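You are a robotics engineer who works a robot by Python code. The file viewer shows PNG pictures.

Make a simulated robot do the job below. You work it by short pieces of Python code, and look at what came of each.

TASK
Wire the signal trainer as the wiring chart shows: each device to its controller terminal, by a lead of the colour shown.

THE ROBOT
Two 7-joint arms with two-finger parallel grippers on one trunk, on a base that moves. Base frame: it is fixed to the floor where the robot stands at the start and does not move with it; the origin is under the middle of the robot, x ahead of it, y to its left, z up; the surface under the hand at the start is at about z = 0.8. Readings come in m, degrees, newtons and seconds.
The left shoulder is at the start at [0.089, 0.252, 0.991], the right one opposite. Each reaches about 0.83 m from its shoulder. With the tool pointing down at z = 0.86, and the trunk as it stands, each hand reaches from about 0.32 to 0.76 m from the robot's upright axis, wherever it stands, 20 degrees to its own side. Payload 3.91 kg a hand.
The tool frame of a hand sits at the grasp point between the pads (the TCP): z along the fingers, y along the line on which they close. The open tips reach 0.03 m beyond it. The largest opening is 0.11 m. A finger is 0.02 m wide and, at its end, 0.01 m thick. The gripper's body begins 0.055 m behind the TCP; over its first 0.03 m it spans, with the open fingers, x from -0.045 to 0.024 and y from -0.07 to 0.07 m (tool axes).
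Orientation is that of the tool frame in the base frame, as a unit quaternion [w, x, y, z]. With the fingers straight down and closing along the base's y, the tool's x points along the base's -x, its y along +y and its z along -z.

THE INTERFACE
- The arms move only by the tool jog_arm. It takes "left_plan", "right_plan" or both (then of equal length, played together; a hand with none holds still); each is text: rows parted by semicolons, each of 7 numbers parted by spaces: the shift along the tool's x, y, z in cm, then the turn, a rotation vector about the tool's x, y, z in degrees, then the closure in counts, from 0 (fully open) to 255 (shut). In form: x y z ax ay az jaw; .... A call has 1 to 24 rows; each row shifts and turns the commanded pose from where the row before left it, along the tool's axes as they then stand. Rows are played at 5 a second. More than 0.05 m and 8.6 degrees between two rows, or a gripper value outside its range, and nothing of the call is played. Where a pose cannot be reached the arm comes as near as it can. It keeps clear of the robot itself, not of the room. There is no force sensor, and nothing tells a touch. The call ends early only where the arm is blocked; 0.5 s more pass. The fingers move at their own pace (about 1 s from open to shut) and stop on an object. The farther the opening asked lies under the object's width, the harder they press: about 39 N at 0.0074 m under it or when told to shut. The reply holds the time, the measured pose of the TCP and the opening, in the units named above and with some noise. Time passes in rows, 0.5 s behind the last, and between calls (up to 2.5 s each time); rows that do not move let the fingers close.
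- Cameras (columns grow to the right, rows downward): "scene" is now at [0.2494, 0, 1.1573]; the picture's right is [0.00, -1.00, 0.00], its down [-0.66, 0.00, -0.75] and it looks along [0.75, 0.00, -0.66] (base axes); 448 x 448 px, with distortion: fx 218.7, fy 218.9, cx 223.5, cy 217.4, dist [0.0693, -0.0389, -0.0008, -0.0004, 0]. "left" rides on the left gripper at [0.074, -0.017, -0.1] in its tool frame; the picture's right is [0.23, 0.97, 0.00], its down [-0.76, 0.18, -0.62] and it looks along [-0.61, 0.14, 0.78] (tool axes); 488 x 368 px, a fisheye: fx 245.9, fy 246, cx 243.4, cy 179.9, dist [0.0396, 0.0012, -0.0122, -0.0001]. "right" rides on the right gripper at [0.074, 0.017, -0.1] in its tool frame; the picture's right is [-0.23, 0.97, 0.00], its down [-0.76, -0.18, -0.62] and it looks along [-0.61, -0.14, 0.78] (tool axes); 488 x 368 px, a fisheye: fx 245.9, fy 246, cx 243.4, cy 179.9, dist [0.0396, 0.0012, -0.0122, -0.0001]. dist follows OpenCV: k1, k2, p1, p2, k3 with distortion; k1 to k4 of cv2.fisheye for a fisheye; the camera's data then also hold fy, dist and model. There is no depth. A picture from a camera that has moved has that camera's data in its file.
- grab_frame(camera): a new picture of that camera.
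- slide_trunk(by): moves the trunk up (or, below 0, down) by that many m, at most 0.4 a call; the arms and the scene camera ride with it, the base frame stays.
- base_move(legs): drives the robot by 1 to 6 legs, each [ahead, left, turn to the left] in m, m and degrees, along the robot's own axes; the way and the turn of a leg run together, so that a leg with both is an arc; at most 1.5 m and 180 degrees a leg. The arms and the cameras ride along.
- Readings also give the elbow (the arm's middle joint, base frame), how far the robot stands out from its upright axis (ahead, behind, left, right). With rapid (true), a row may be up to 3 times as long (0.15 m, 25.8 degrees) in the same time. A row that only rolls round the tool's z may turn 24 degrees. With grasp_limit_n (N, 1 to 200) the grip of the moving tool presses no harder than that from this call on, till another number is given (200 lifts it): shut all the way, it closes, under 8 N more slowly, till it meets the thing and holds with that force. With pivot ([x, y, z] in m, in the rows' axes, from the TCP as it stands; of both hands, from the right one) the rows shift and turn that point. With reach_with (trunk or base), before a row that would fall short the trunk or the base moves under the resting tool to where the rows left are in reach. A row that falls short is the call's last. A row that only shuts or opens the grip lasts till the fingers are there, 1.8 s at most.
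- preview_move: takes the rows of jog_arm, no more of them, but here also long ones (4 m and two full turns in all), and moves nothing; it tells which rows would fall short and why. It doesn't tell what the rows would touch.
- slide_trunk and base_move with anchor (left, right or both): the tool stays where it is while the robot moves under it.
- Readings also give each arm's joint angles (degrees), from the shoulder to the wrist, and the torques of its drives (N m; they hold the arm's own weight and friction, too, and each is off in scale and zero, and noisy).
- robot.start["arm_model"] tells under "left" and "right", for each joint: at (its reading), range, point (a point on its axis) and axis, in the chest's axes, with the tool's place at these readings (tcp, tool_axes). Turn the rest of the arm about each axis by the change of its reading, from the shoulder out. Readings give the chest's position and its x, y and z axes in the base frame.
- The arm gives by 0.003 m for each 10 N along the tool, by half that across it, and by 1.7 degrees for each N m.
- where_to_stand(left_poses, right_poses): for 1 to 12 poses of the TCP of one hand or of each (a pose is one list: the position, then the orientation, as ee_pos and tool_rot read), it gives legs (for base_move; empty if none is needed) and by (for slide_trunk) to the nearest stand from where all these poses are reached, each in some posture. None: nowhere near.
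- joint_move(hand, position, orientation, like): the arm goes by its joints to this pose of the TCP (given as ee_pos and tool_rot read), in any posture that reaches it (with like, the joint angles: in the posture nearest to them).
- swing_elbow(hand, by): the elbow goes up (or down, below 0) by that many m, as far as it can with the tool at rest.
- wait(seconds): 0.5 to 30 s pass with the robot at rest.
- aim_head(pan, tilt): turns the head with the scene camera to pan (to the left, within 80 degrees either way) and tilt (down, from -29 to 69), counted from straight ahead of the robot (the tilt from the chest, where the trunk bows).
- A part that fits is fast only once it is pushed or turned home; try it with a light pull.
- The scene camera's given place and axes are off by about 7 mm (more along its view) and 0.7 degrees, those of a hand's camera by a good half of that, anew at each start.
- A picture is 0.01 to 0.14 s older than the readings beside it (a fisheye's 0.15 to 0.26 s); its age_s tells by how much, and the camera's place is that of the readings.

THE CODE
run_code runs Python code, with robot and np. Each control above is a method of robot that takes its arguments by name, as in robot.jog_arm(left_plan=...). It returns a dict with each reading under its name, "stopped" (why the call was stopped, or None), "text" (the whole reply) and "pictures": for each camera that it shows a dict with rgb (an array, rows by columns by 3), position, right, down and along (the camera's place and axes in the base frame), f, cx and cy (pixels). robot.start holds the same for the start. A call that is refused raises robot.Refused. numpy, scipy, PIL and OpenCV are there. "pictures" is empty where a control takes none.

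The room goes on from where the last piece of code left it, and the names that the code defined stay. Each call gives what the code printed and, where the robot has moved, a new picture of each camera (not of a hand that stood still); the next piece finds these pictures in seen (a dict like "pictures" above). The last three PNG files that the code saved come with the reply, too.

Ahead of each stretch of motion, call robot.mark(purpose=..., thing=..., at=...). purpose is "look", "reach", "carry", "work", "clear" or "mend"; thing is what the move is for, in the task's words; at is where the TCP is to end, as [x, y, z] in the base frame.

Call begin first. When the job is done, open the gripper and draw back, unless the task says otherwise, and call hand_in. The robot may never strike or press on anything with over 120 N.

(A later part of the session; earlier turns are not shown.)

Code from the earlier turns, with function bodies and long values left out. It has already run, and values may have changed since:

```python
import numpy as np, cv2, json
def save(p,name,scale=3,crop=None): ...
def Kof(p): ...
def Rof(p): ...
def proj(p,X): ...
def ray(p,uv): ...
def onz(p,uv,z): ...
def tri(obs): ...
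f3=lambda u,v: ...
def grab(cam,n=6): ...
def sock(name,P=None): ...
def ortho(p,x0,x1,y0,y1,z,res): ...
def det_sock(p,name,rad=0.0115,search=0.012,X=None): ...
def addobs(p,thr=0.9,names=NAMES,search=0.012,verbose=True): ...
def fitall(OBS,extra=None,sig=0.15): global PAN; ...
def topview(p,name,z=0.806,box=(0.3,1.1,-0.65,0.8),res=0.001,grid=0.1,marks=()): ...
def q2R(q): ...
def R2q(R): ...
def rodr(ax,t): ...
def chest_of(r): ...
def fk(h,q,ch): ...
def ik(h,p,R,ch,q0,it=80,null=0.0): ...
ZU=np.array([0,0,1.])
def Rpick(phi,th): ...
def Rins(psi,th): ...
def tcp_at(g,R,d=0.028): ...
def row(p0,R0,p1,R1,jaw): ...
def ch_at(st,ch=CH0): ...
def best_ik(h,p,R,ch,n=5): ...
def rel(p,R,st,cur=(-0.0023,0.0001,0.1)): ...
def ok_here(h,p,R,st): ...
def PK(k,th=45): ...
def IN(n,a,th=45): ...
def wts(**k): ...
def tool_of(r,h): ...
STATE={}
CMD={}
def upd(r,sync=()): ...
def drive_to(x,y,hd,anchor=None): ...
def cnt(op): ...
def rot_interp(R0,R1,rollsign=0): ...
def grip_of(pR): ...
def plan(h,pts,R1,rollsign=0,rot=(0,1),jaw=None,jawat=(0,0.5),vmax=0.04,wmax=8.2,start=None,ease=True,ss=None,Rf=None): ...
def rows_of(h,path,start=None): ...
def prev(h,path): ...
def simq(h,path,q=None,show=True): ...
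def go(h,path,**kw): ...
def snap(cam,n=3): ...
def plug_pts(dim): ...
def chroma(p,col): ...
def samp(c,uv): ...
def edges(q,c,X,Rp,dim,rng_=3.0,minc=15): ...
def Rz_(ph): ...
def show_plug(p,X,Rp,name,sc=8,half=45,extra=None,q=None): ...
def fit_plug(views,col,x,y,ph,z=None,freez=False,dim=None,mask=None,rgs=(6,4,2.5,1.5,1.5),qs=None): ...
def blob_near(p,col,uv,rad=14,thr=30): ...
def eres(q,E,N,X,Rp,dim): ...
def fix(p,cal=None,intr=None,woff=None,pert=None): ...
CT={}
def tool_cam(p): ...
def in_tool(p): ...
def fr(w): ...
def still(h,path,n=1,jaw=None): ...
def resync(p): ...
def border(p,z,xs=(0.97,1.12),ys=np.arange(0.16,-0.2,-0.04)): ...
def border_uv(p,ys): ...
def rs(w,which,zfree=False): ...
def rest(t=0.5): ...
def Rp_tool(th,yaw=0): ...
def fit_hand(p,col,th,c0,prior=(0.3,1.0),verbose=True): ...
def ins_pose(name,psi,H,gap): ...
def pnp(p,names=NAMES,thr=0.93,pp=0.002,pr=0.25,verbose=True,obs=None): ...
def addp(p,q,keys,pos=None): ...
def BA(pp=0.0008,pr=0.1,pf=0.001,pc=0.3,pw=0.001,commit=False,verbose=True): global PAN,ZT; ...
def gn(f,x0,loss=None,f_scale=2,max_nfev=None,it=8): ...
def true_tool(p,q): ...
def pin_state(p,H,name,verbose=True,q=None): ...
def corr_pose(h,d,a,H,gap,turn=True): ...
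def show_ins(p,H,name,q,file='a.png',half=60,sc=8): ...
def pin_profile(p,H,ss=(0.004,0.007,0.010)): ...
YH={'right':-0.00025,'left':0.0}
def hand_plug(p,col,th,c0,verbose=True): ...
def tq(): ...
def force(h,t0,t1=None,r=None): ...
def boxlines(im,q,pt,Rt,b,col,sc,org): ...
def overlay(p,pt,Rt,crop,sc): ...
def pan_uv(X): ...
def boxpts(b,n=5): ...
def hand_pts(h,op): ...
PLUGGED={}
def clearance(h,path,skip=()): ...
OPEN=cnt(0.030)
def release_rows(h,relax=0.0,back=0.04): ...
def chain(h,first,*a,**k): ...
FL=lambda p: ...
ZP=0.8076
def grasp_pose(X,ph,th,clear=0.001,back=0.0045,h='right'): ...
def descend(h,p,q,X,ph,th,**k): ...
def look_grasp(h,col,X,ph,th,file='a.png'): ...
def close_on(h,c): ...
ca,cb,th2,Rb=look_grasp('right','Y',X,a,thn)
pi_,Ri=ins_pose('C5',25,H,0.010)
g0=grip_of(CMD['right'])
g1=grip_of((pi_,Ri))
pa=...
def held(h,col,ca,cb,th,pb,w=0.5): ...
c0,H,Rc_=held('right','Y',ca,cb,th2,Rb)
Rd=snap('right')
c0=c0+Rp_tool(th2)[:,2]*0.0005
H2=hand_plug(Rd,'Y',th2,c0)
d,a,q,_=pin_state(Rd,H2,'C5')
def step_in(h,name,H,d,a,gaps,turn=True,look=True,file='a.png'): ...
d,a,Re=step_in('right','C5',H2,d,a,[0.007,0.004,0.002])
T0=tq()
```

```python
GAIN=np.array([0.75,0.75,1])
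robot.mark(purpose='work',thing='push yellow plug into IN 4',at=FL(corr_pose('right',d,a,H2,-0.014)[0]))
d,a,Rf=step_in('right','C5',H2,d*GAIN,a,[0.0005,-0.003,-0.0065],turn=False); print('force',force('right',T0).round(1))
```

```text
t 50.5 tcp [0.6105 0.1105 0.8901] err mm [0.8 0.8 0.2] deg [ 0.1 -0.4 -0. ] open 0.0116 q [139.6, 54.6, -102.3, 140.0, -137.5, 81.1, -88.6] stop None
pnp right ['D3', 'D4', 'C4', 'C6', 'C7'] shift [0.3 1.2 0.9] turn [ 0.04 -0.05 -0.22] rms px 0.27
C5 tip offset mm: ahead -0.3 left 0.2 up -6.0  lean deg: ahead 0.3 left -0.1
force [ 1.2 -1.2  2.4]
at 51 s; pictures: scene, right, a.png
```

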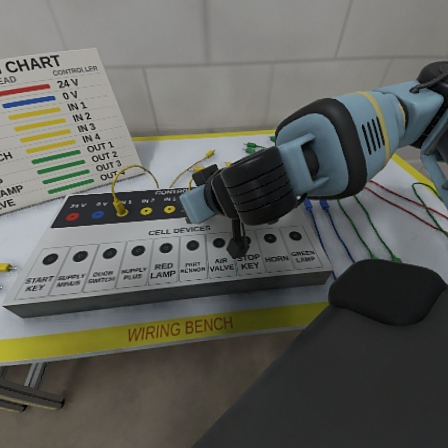

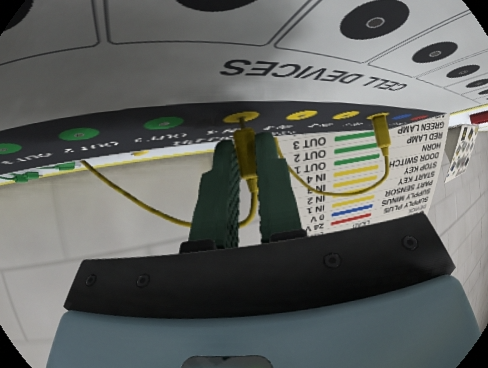

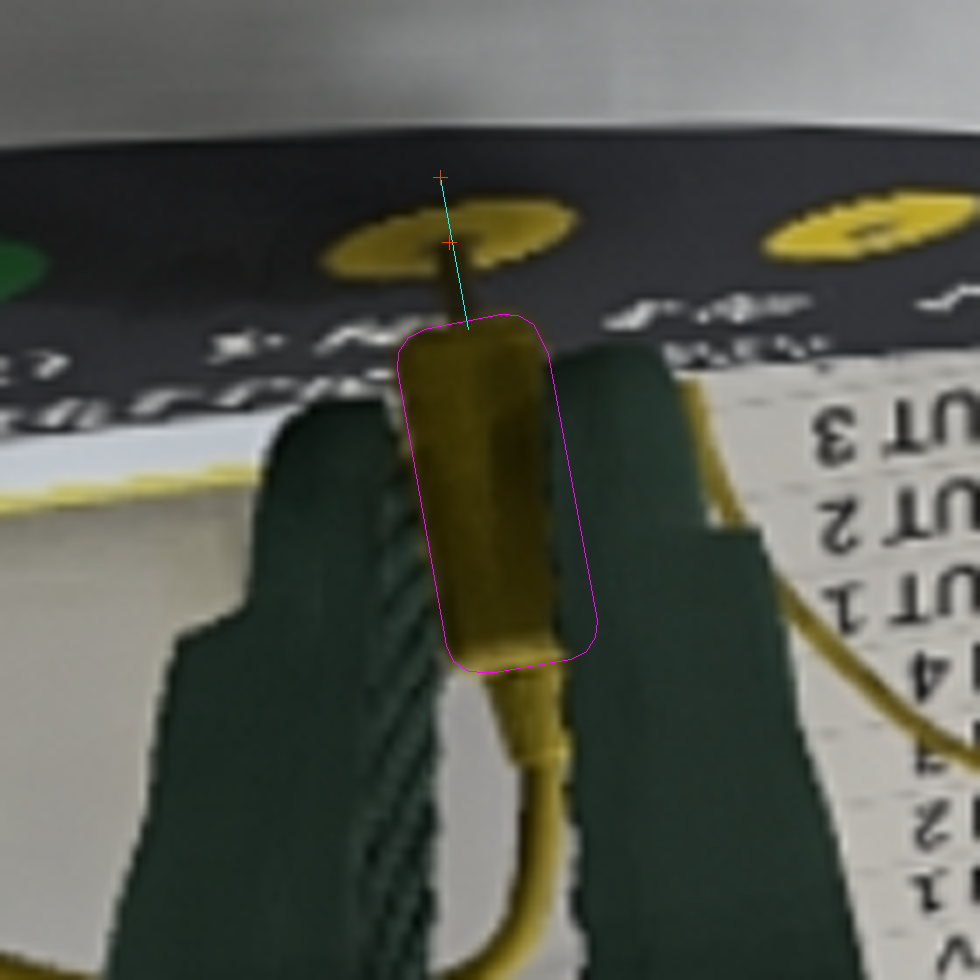

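```python
def push_home(h,name,H,d,T0,extra=0.005,file='a.png'):
    p,R=CMD[h]; L=0.0138+d[2]+extra; n=3
    go(h,[(p+[0,0,-L*(i+1)/n],R,255) for i in range(n)]); rest(); print('force',force(h,T0).round(1))
    pc=snap(h); d,a,q,_=pin_state(pc,H,name); show_ins(pc,H,name,q,file); return d,pc
d,Rg_=push_home('right','C5',H2,d,T0)
PLUGGED['C5']='Y3'
```

```text
t 51.9 tcp [0.6104 0.1114 0.881 ] err mm [0.7 1.7 3.9] deg [ 0.  -0.7 -0.2] open 0.0116 q [138.4, 54.4, -102.9, 140.1, -139.4, 81.2, -87.9] stop None
force [ 0.4 -2.7  7.5]
pnp right ['D4', 'D5', 'C4', 'C7'] shift [ 0.7  0.9 -1.5] turn [-0.    0.08 -0.15] rms px 0.17
C5 tip offset mm: ahead -0.4 left 0.0 up -13.8  lean deg: ahead 0.4 left -0.2
at 52 s; pictures: scene, right, a.png
```

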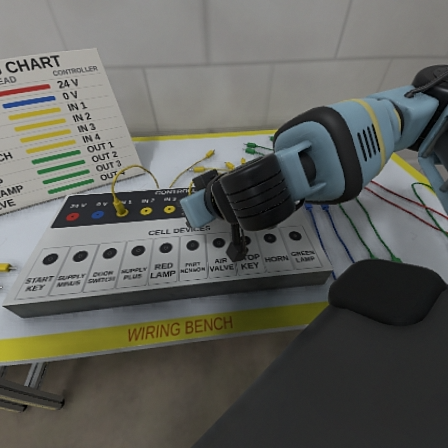

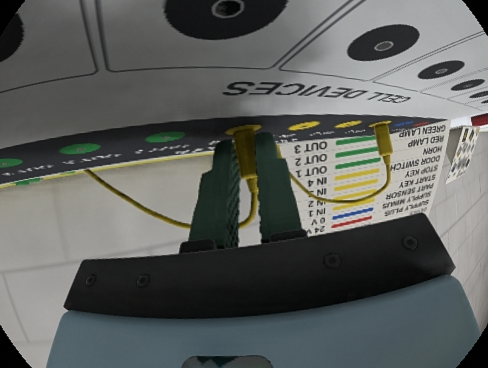

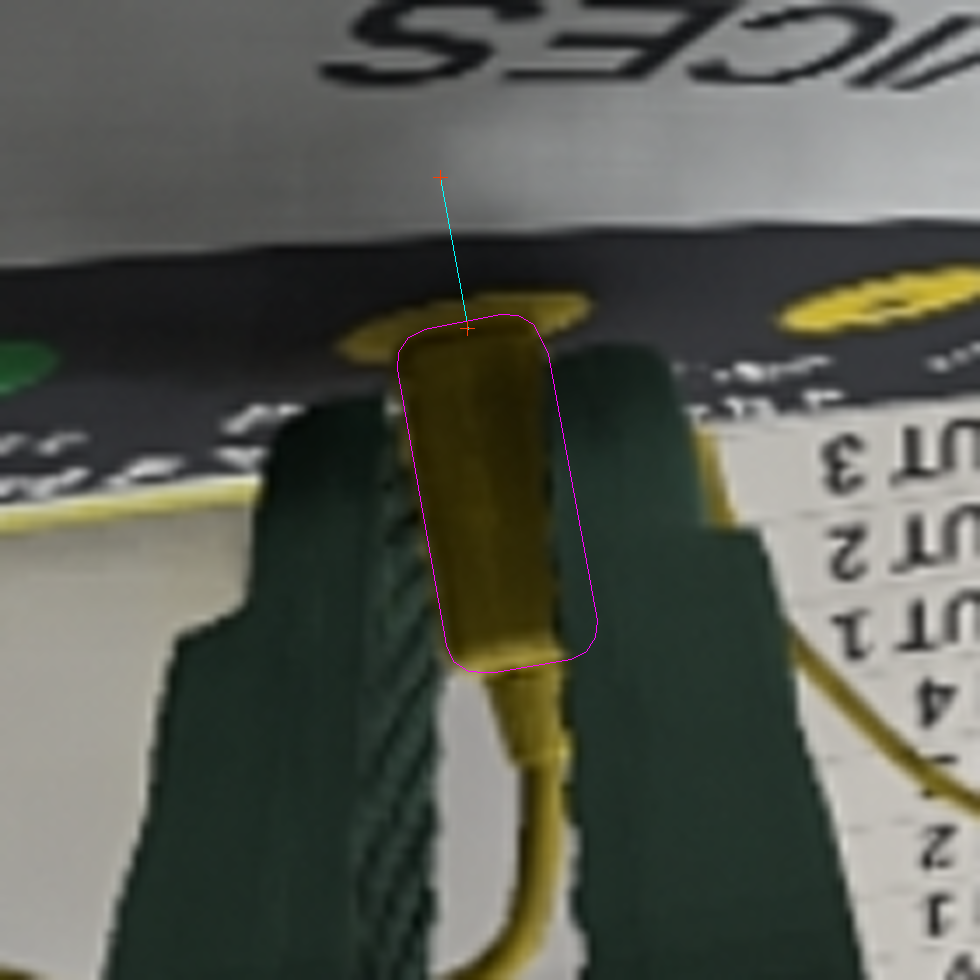

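```python
def tug(h,name,H,T0,up):
    z0=STATE[h+'_ee_pos'][2]; p,R=CMD[h]; go(h,[(p+ZU*up*0.6,R,255),(p+ZU*up,R,255)]); f=force(h,T0); print('pull',f.round(1),'tcp rose mm',round((STATE[h+'_ee_pos'][2]-z0)*1e3,1)); return f
tug('right','C5',H2,T0,0.008); rest(); d,a,q,_=pin_state(snap('right'),H2,'C5')
if d[2]<-0.0132:
    first=release_rows('right',relax=-0.0025)
    robot.mark(purpose='clear',thing='yellow plug in IN 4',at=FL(first[-1][0])); go('right',first)
    Sb=snap('scene'); Rh=snap('right'); save(Sb,'a.png',3); save(Rh,'b.png',2)
```

```text
t 53.0 tcp [0.6106 0.1118 0.8821] err mm [ 0.9  2.1 -3. ] deg [-0.3  0.4  0.1] open 0.0116 q [138.7, 54.7, -102.5, 139.7, -137.7, 80.6, -88.9] stop None
pull [-0.3  0.5 -5.4] tcp rose mm 1.2
pnp right ['D4', 'D5', 'C4', 'C7'] shift [ 1.4  0.2 -0.6] turn [ 0.13 -0.12 -0.13] rms px 0.11
C5 tip offset mm: ahead -0.5 left -0.0 up -13.6  lean deg: ahead -0.7 left 0.0
t 55.0 tcp [0.589  0.103  0.9052] err mm [ 7.4  6.5 -6.6] deg [-0.3  0.  -0. ] open 0.0305 q [141.5, 55.5, -99.7, 143.8, -133.2, 84.2, -88.3] stop None
at 55 s; pictures: scene, right, a.png, b.png
```

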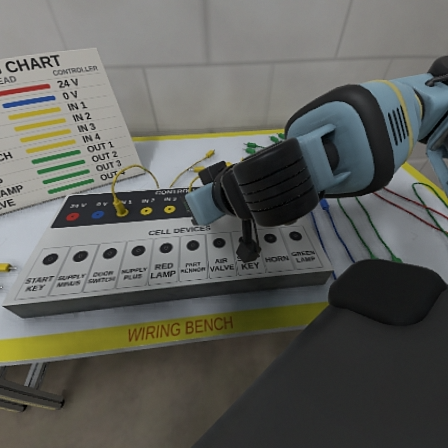

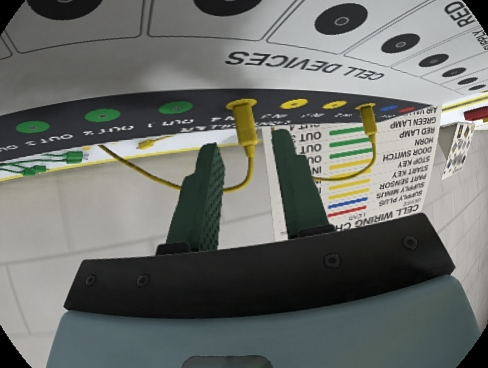

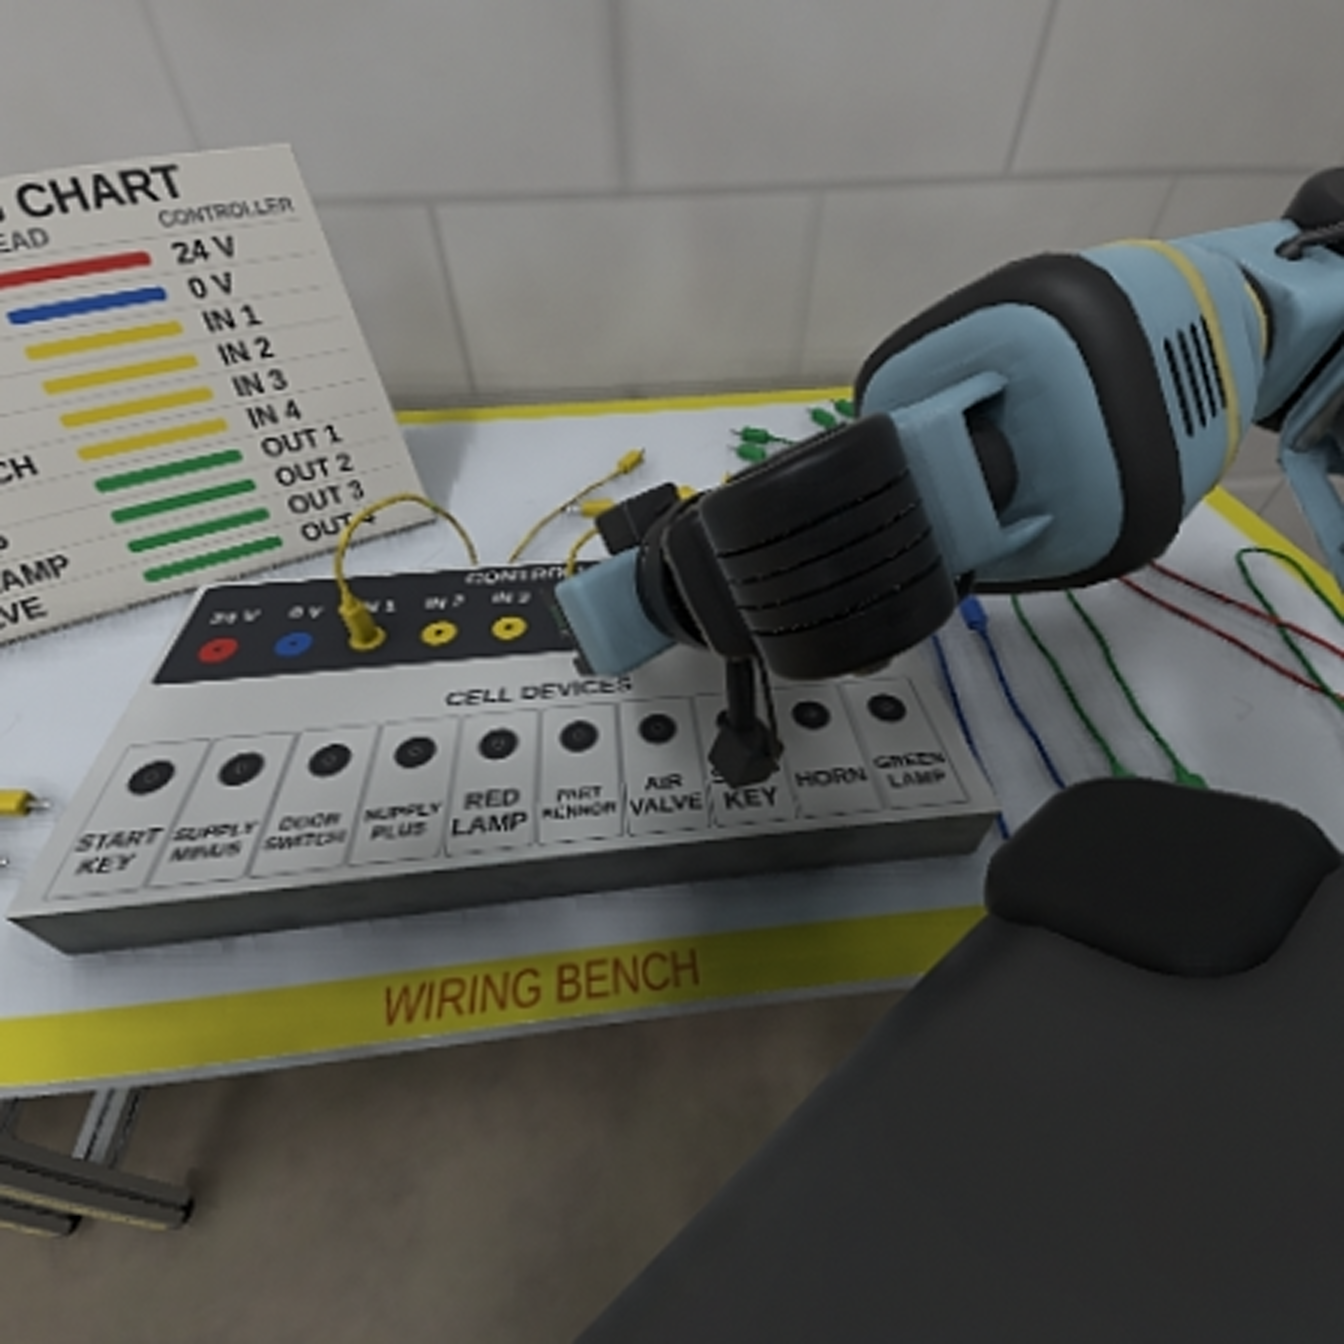

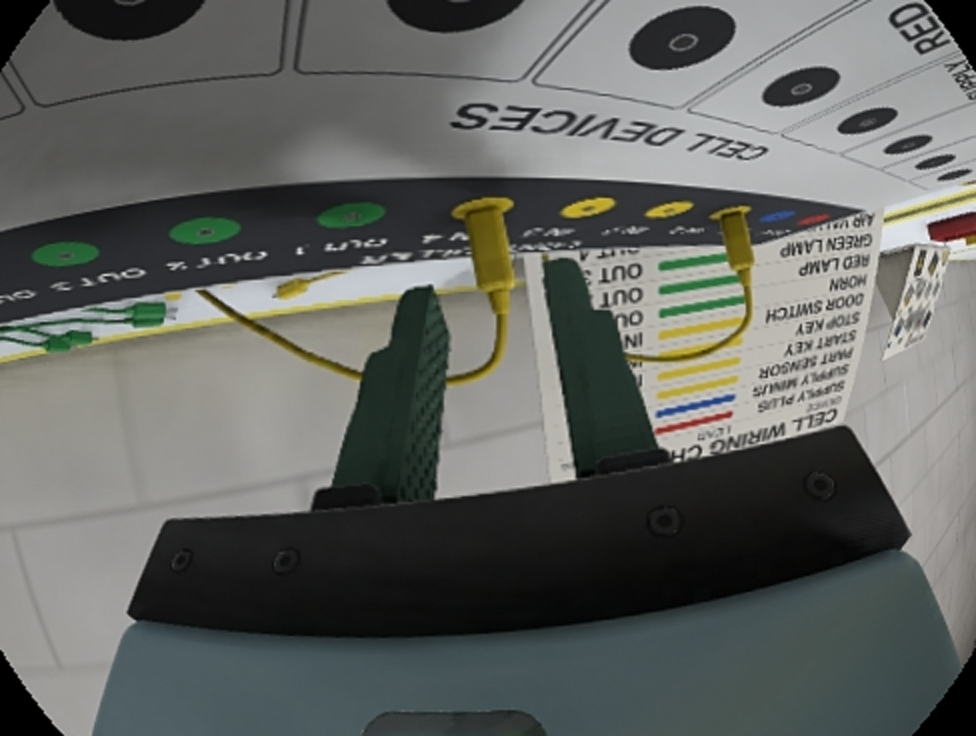

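```python
La=snap('left'); save(La,'a.png',6,(0,40,200,240)); save(Sb,'b.png',8,(150,110,330,220))
topview(La,'c.png',z=0.806,box=(0.6,1.05,-0.35,0.35),res=0.0006,grid=0.05)
```

```text
at 55 s; pictures: a.png, b.png, c.png
```

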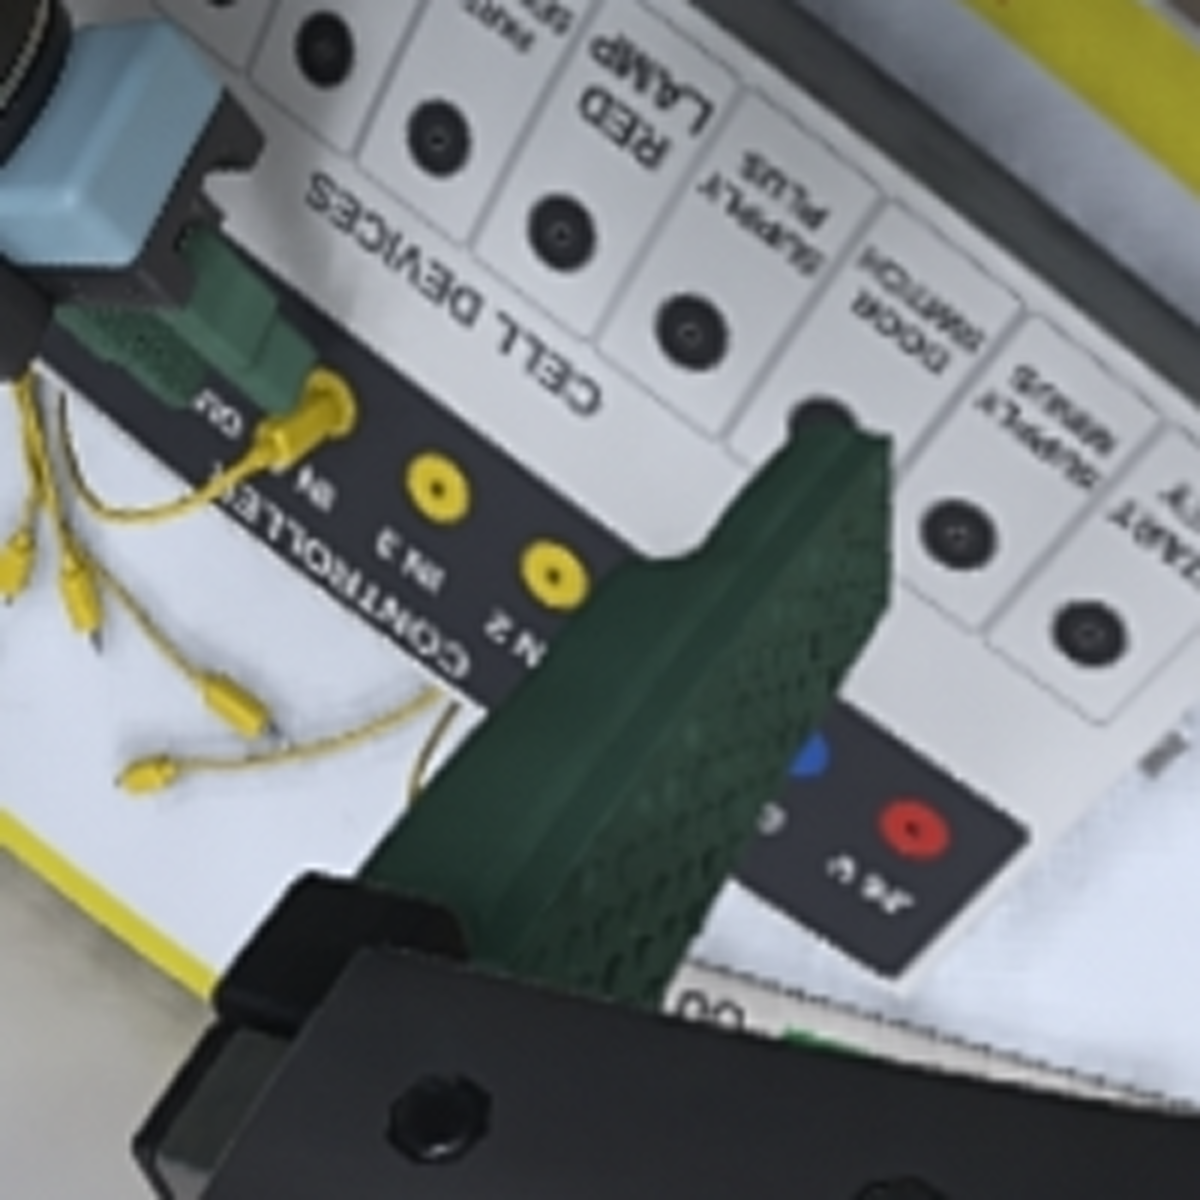

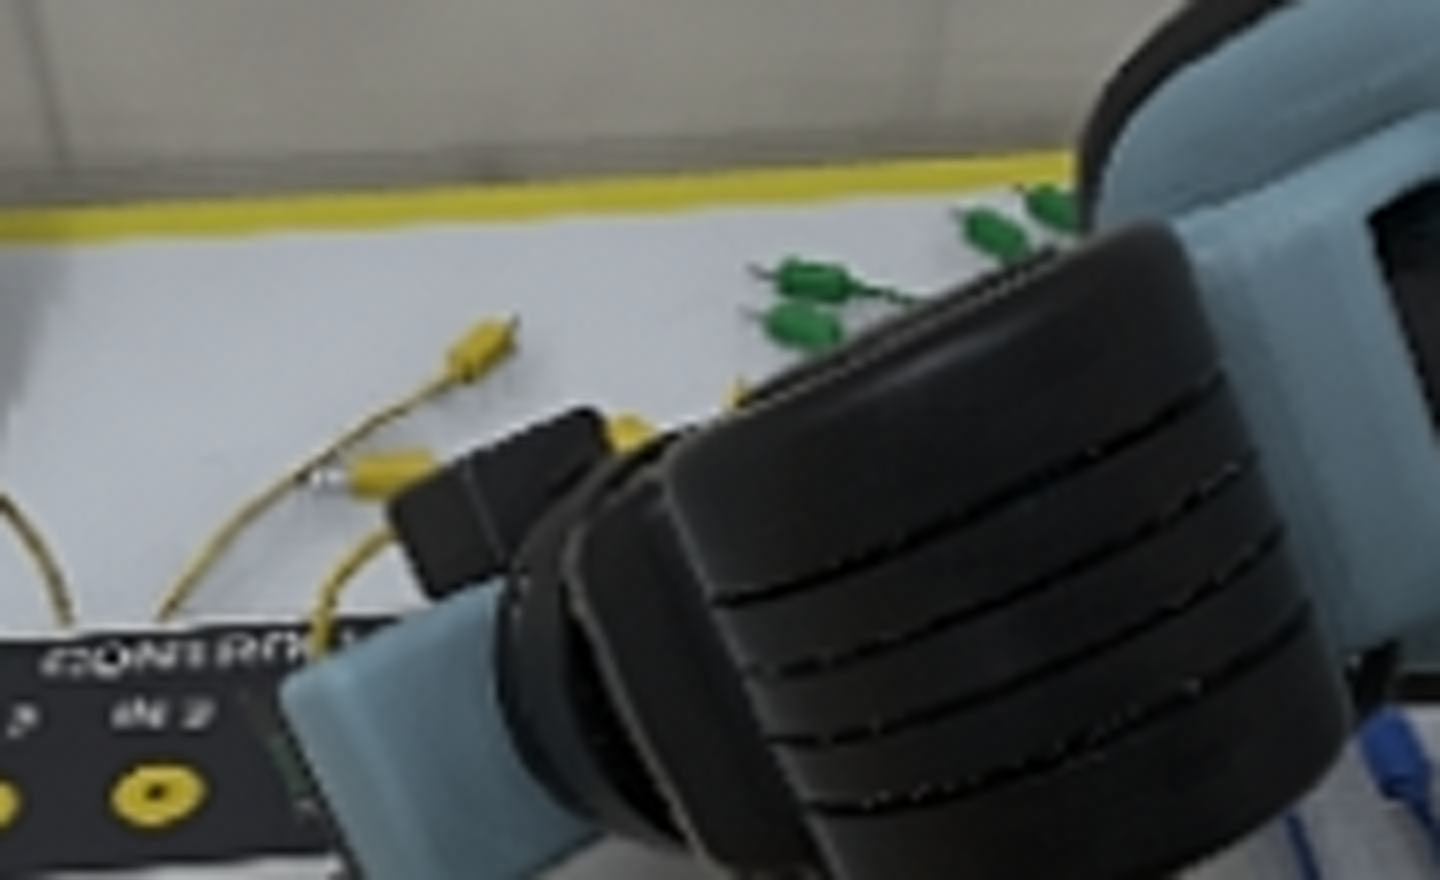

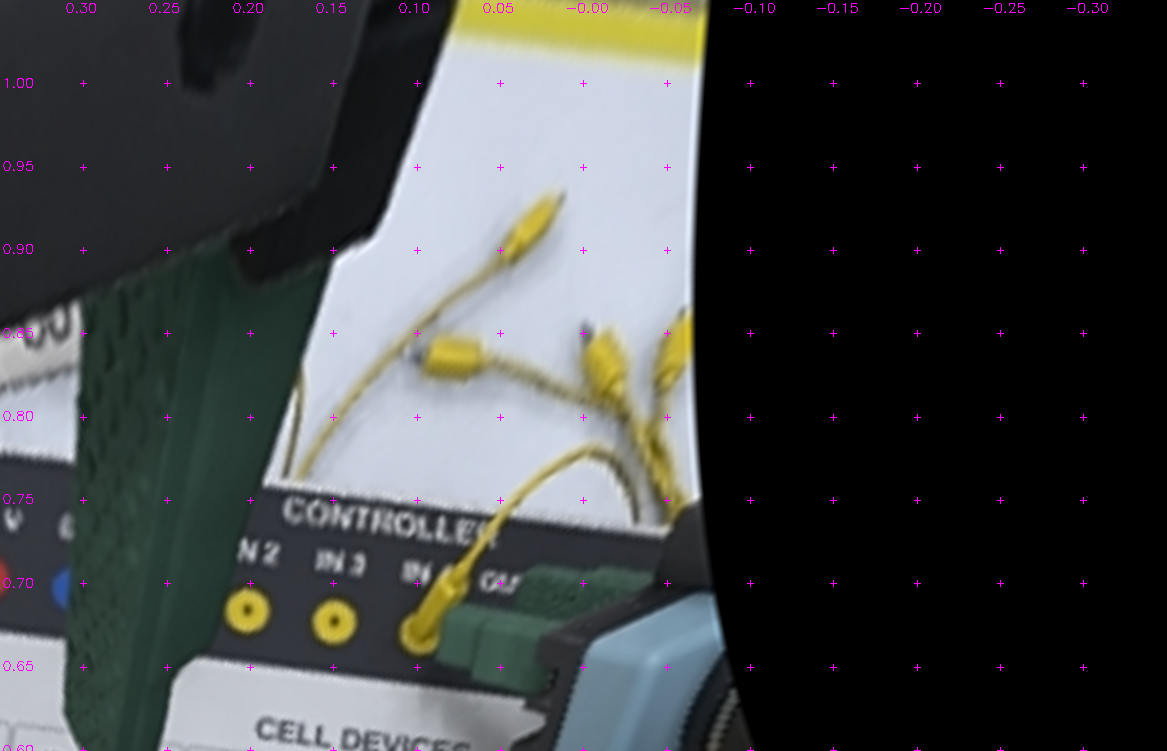

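```python
Xn,phn,thn=np.array([0.835,-0.035,ZP]),5,46
pg,Rg=grasp_pose(Xn,phn,thn); g=grip_of((pg,Rg)); g0=grip_of(CMD['right'])
pa=plan('right',[g0+[0.012,0.008,0.055],[0.68,0.08,1.0],[0.78,0.0,0.99],g+[0,0,0.11],g+[0,0,0.06]],Rg,rollsign=1,rot=(0.08,0.85),jaw=OPEN)
prev('right',pa); clearance('right',pa); print(rot_interp(CMD['right'][1],Rg,1)[1])
for i in(10,13,16): print(i,pa[i][0],pa[i][1]@CT['right'][0]+pa[i][0],pa[i][1]@CT['right'][1][:,2])
```

```text
preview 28 rows: every row is in reach
clear mm: finger-plug 33@0
193.61463736829563
10 [0.6708 0.0667 1.0187] [0.572  0.1144 1.0798] [ 0.7817 -0.4011 -0.4775]
13 [0.7031 0.042  1.0173] [0.6271 0.0969 1.1008] [ 0.5944 -0.4582 -0.6609]
16 [0.7351 0.0153 1.0139] [0.6831 0.0648 1.117 ] [ 0.3971 -0.4121 -0.82  ]
at 55 s; pictures: scene
```

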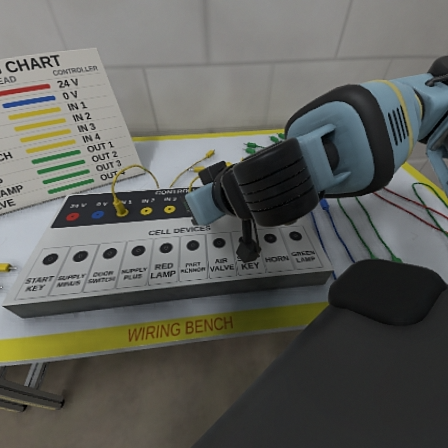

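```python
robot.mark(purpose='reach',thing='plug of the third yellow lead',at=FL(pg))
go('right',pa[:15]); rest()
Ri_=snap('right'); Sc=snap('scene'); save(Ri_,'a.png',3); save(Sc,'b.png',6,(130,110,380,230))
topview(Ri_,'c.png',z=0.806,box=(0.55,1.05,-0.4,0.25),res=0.0005,grid=0.05)
```

```text
t 58.4 tcp [0.723  0.0375 1.0089] err mm [ 9.1  4.6 -7.5] deg [-0.2 -0.  -0.3] open 0.0305 q [141.3, 61.0, -81.9, 116.9, -115.9, 86.3, -15.4] stop None
t: 58.4
left_ee_pos: [0.39, 0.3679, 1.1093]
left_tool_rot: [0.0, -0.213, 0.977, 0.0]
left_opening: 0.1101
left_joint angles: [155.6, 28.7, -72.7, 98.4, 123.4, -114.6, 81.5]
left_joint torques: [13.24, 1.23, 4.67, -2.75, -0.04, -0.26, -0.06]
left_elbow: [0.2212, 0.5847, 1.1544]
right_ee_pos: [0.723, 0.0375, 1.0089]
right_tool_rot: [0.215, 0.627, 0.671, 0.332]
right_opening: 0.0305
right_joint angles: [141.3, 61.0, -81.9, 116.9, -115.9, 86.3, -15.4]
right_joint torques: [12.49, -2.85, 8.05, -1.73, -0.51, -0.46, -0.04]
right_elbow: [0.5245, -0.2839, 1.0504]
right joints allow a turn about the tool's z of: [190.0, -160.0]
trunk travel left (down, up): [-0.256, 0.259]
robot x, y, heading: [0.0619, 0.0867, 24.5]
stands out: [0.621, 0.321, 0.458, 0.598]
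chest position: [0.128, 0.1189, 1.0082]
chest axes: [[0.737, 0.335, -0.587], [-0.4138, 0.9104, 0.0], [0.5344, 0.2429, 0.8096]]
head pan, tilt: [-38.0, 45.9]
Traceback (most recent call last):
  File "code53", line 3, in <module>
    go('right',pa[:15]); rest()
    ~~^^^^^^^^^^^^^^^^^
  File "code13", line 51, in go
    if r['stopped'] or np.linalg.norm(e)>0.012: print(r['text']); CMD[h]=(p,R); raise RuntimeError('stopped')
                                                                                ^^^^^^^^^^^^^^^^^^^^^^^^^^^^^
RuntimeError: stopped
at 58 s; pictures: scene, right
```

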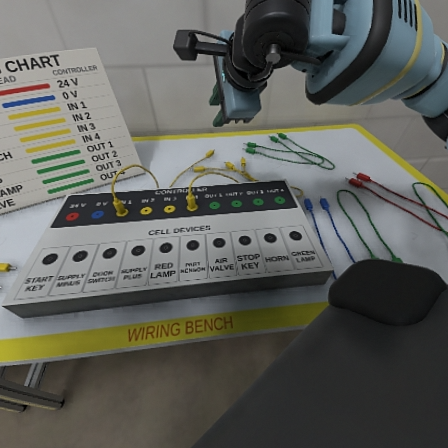

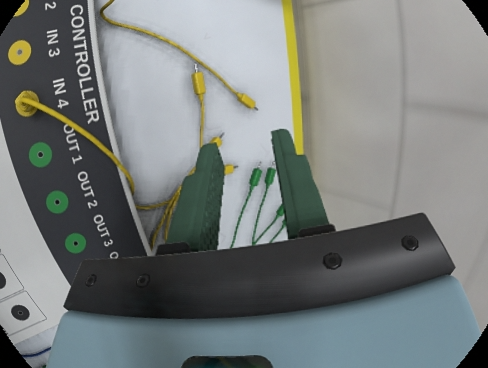

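```python
rest(); CMD['right']=tool_of(STATE,'right')
Ri_=snap('right'); Sc=snap('scene'); save(Ri_,'a.png',8,(90,30,290,270)); save(Sc,'b.png',8,(160,120,360,230))
topview(Ri_,'c.png',z=0.806,box=(0.6,1.0,-0.3,0.25),res=0.0005,grid=0.05)
```

```text
at 59 s; pictures: scene, a.png, b.png, c.png
```

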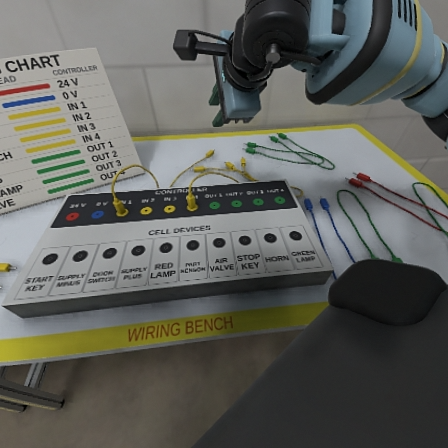

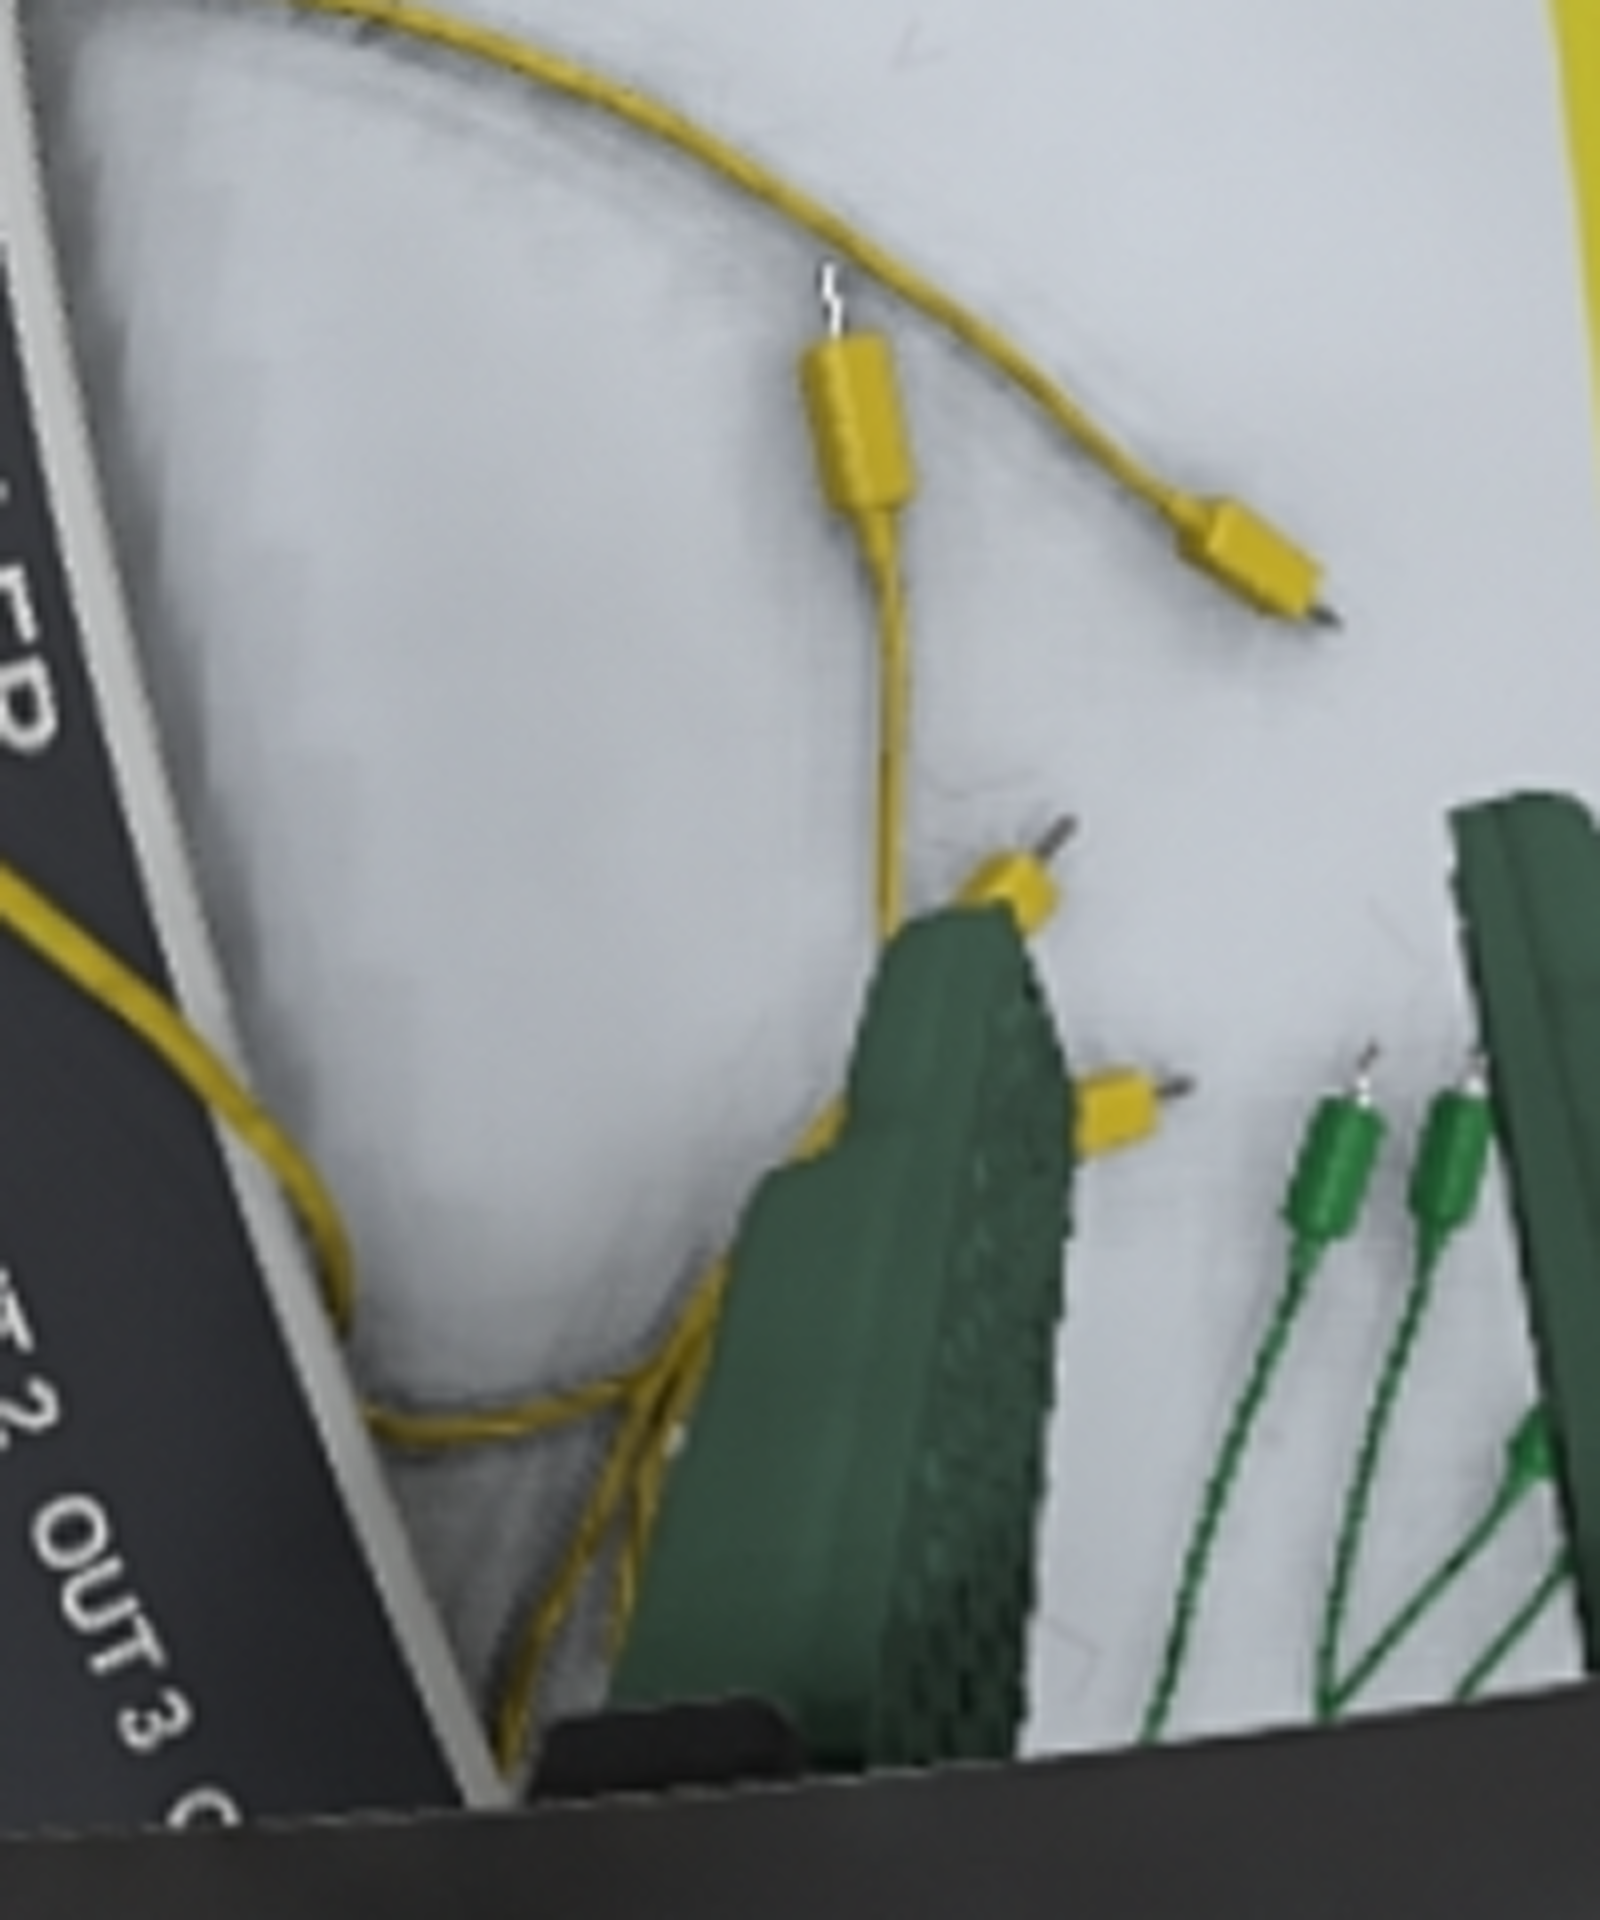

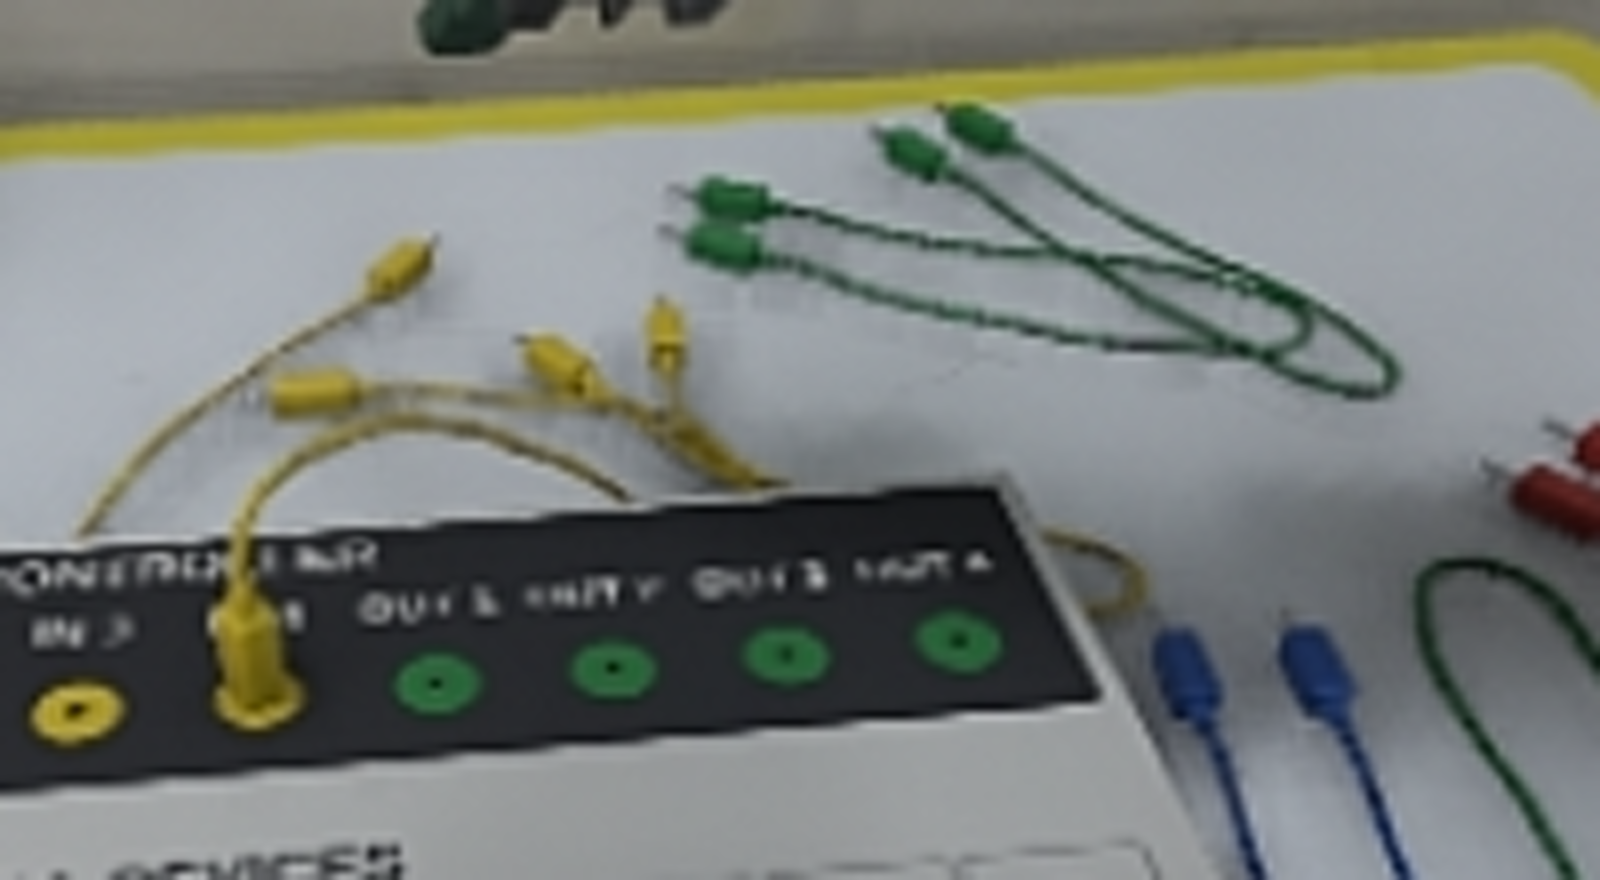

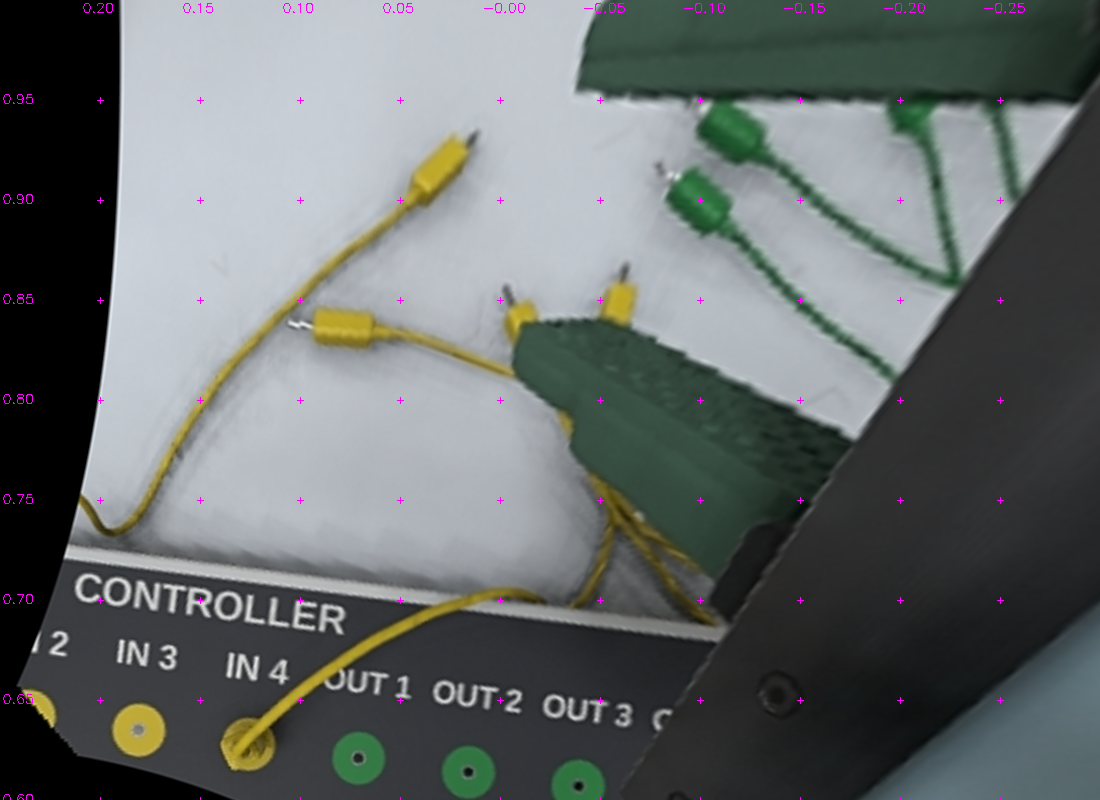

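```python
Xn,phn,thn=np.array([0.839,-0.057,ZP]),-9,46
pg,Rg=grasp_pose(Xn,phn,thn); g=grip_of((pg,Rg))
pa=plan('right',[g+[-0.02,0.01,0.12],g+[0,0,0.055]],Rg,rollsign=1,rot=(0,0.85))
prev('right',pa); clearance('right',pa+[(pg,Rg,OPEN)])
go('right',pa); rest()
def look_pre(h,col,Xn,phn,z=None,file='a.png',rgs=(8,6,4,2.5,1.5)):
    p=snap(h); q,ob=pnp(p,thr=0.95)
    X,a,e,ed=fit_plug([p],col,Xn[0],Xn[1],phn,z=Xn[2],qs=[q],rgs=rgs); Xf,af,ef,_=fit_plug([p],col,X[0],X[1],a,z=Xn[2],qs=[q],freez=True,rgs=(2,1.5))
    print('plug',X,round(a,1),'rms',round(e,2),'n',len(ed[0][0]),'| free z',Xf,round(ef,2))
    show_plug(p,X,Rz_(a),file,half=90,sc=5,q=q); return p,q,X,a
Ra,q,X,a=look_pre('right','Y',Xn,phn)
```

```text
preview 14 rows: every row is in reach
clear mm: finger-table 1@14, body-table 37@14, body-box 43@14
t 62.0 tcp [ 0.8217 -0.0536  0.8882] err mm [-0.   0.9  3.1] deg [-0.2 -0.2 -0.3] open 0.0305 q [120.5, 62.9, -79.6, 102.0, -133.3, 82.6, 72.9] stop None
no sockets
plug [ 0.8396 -0.0571  0.8076] -13.0 rms 0.15 n 107 | free z [ 0.8397 -0.0571  0.8069] 0.16
at 63 s; pictures: scene, right, a.png
```

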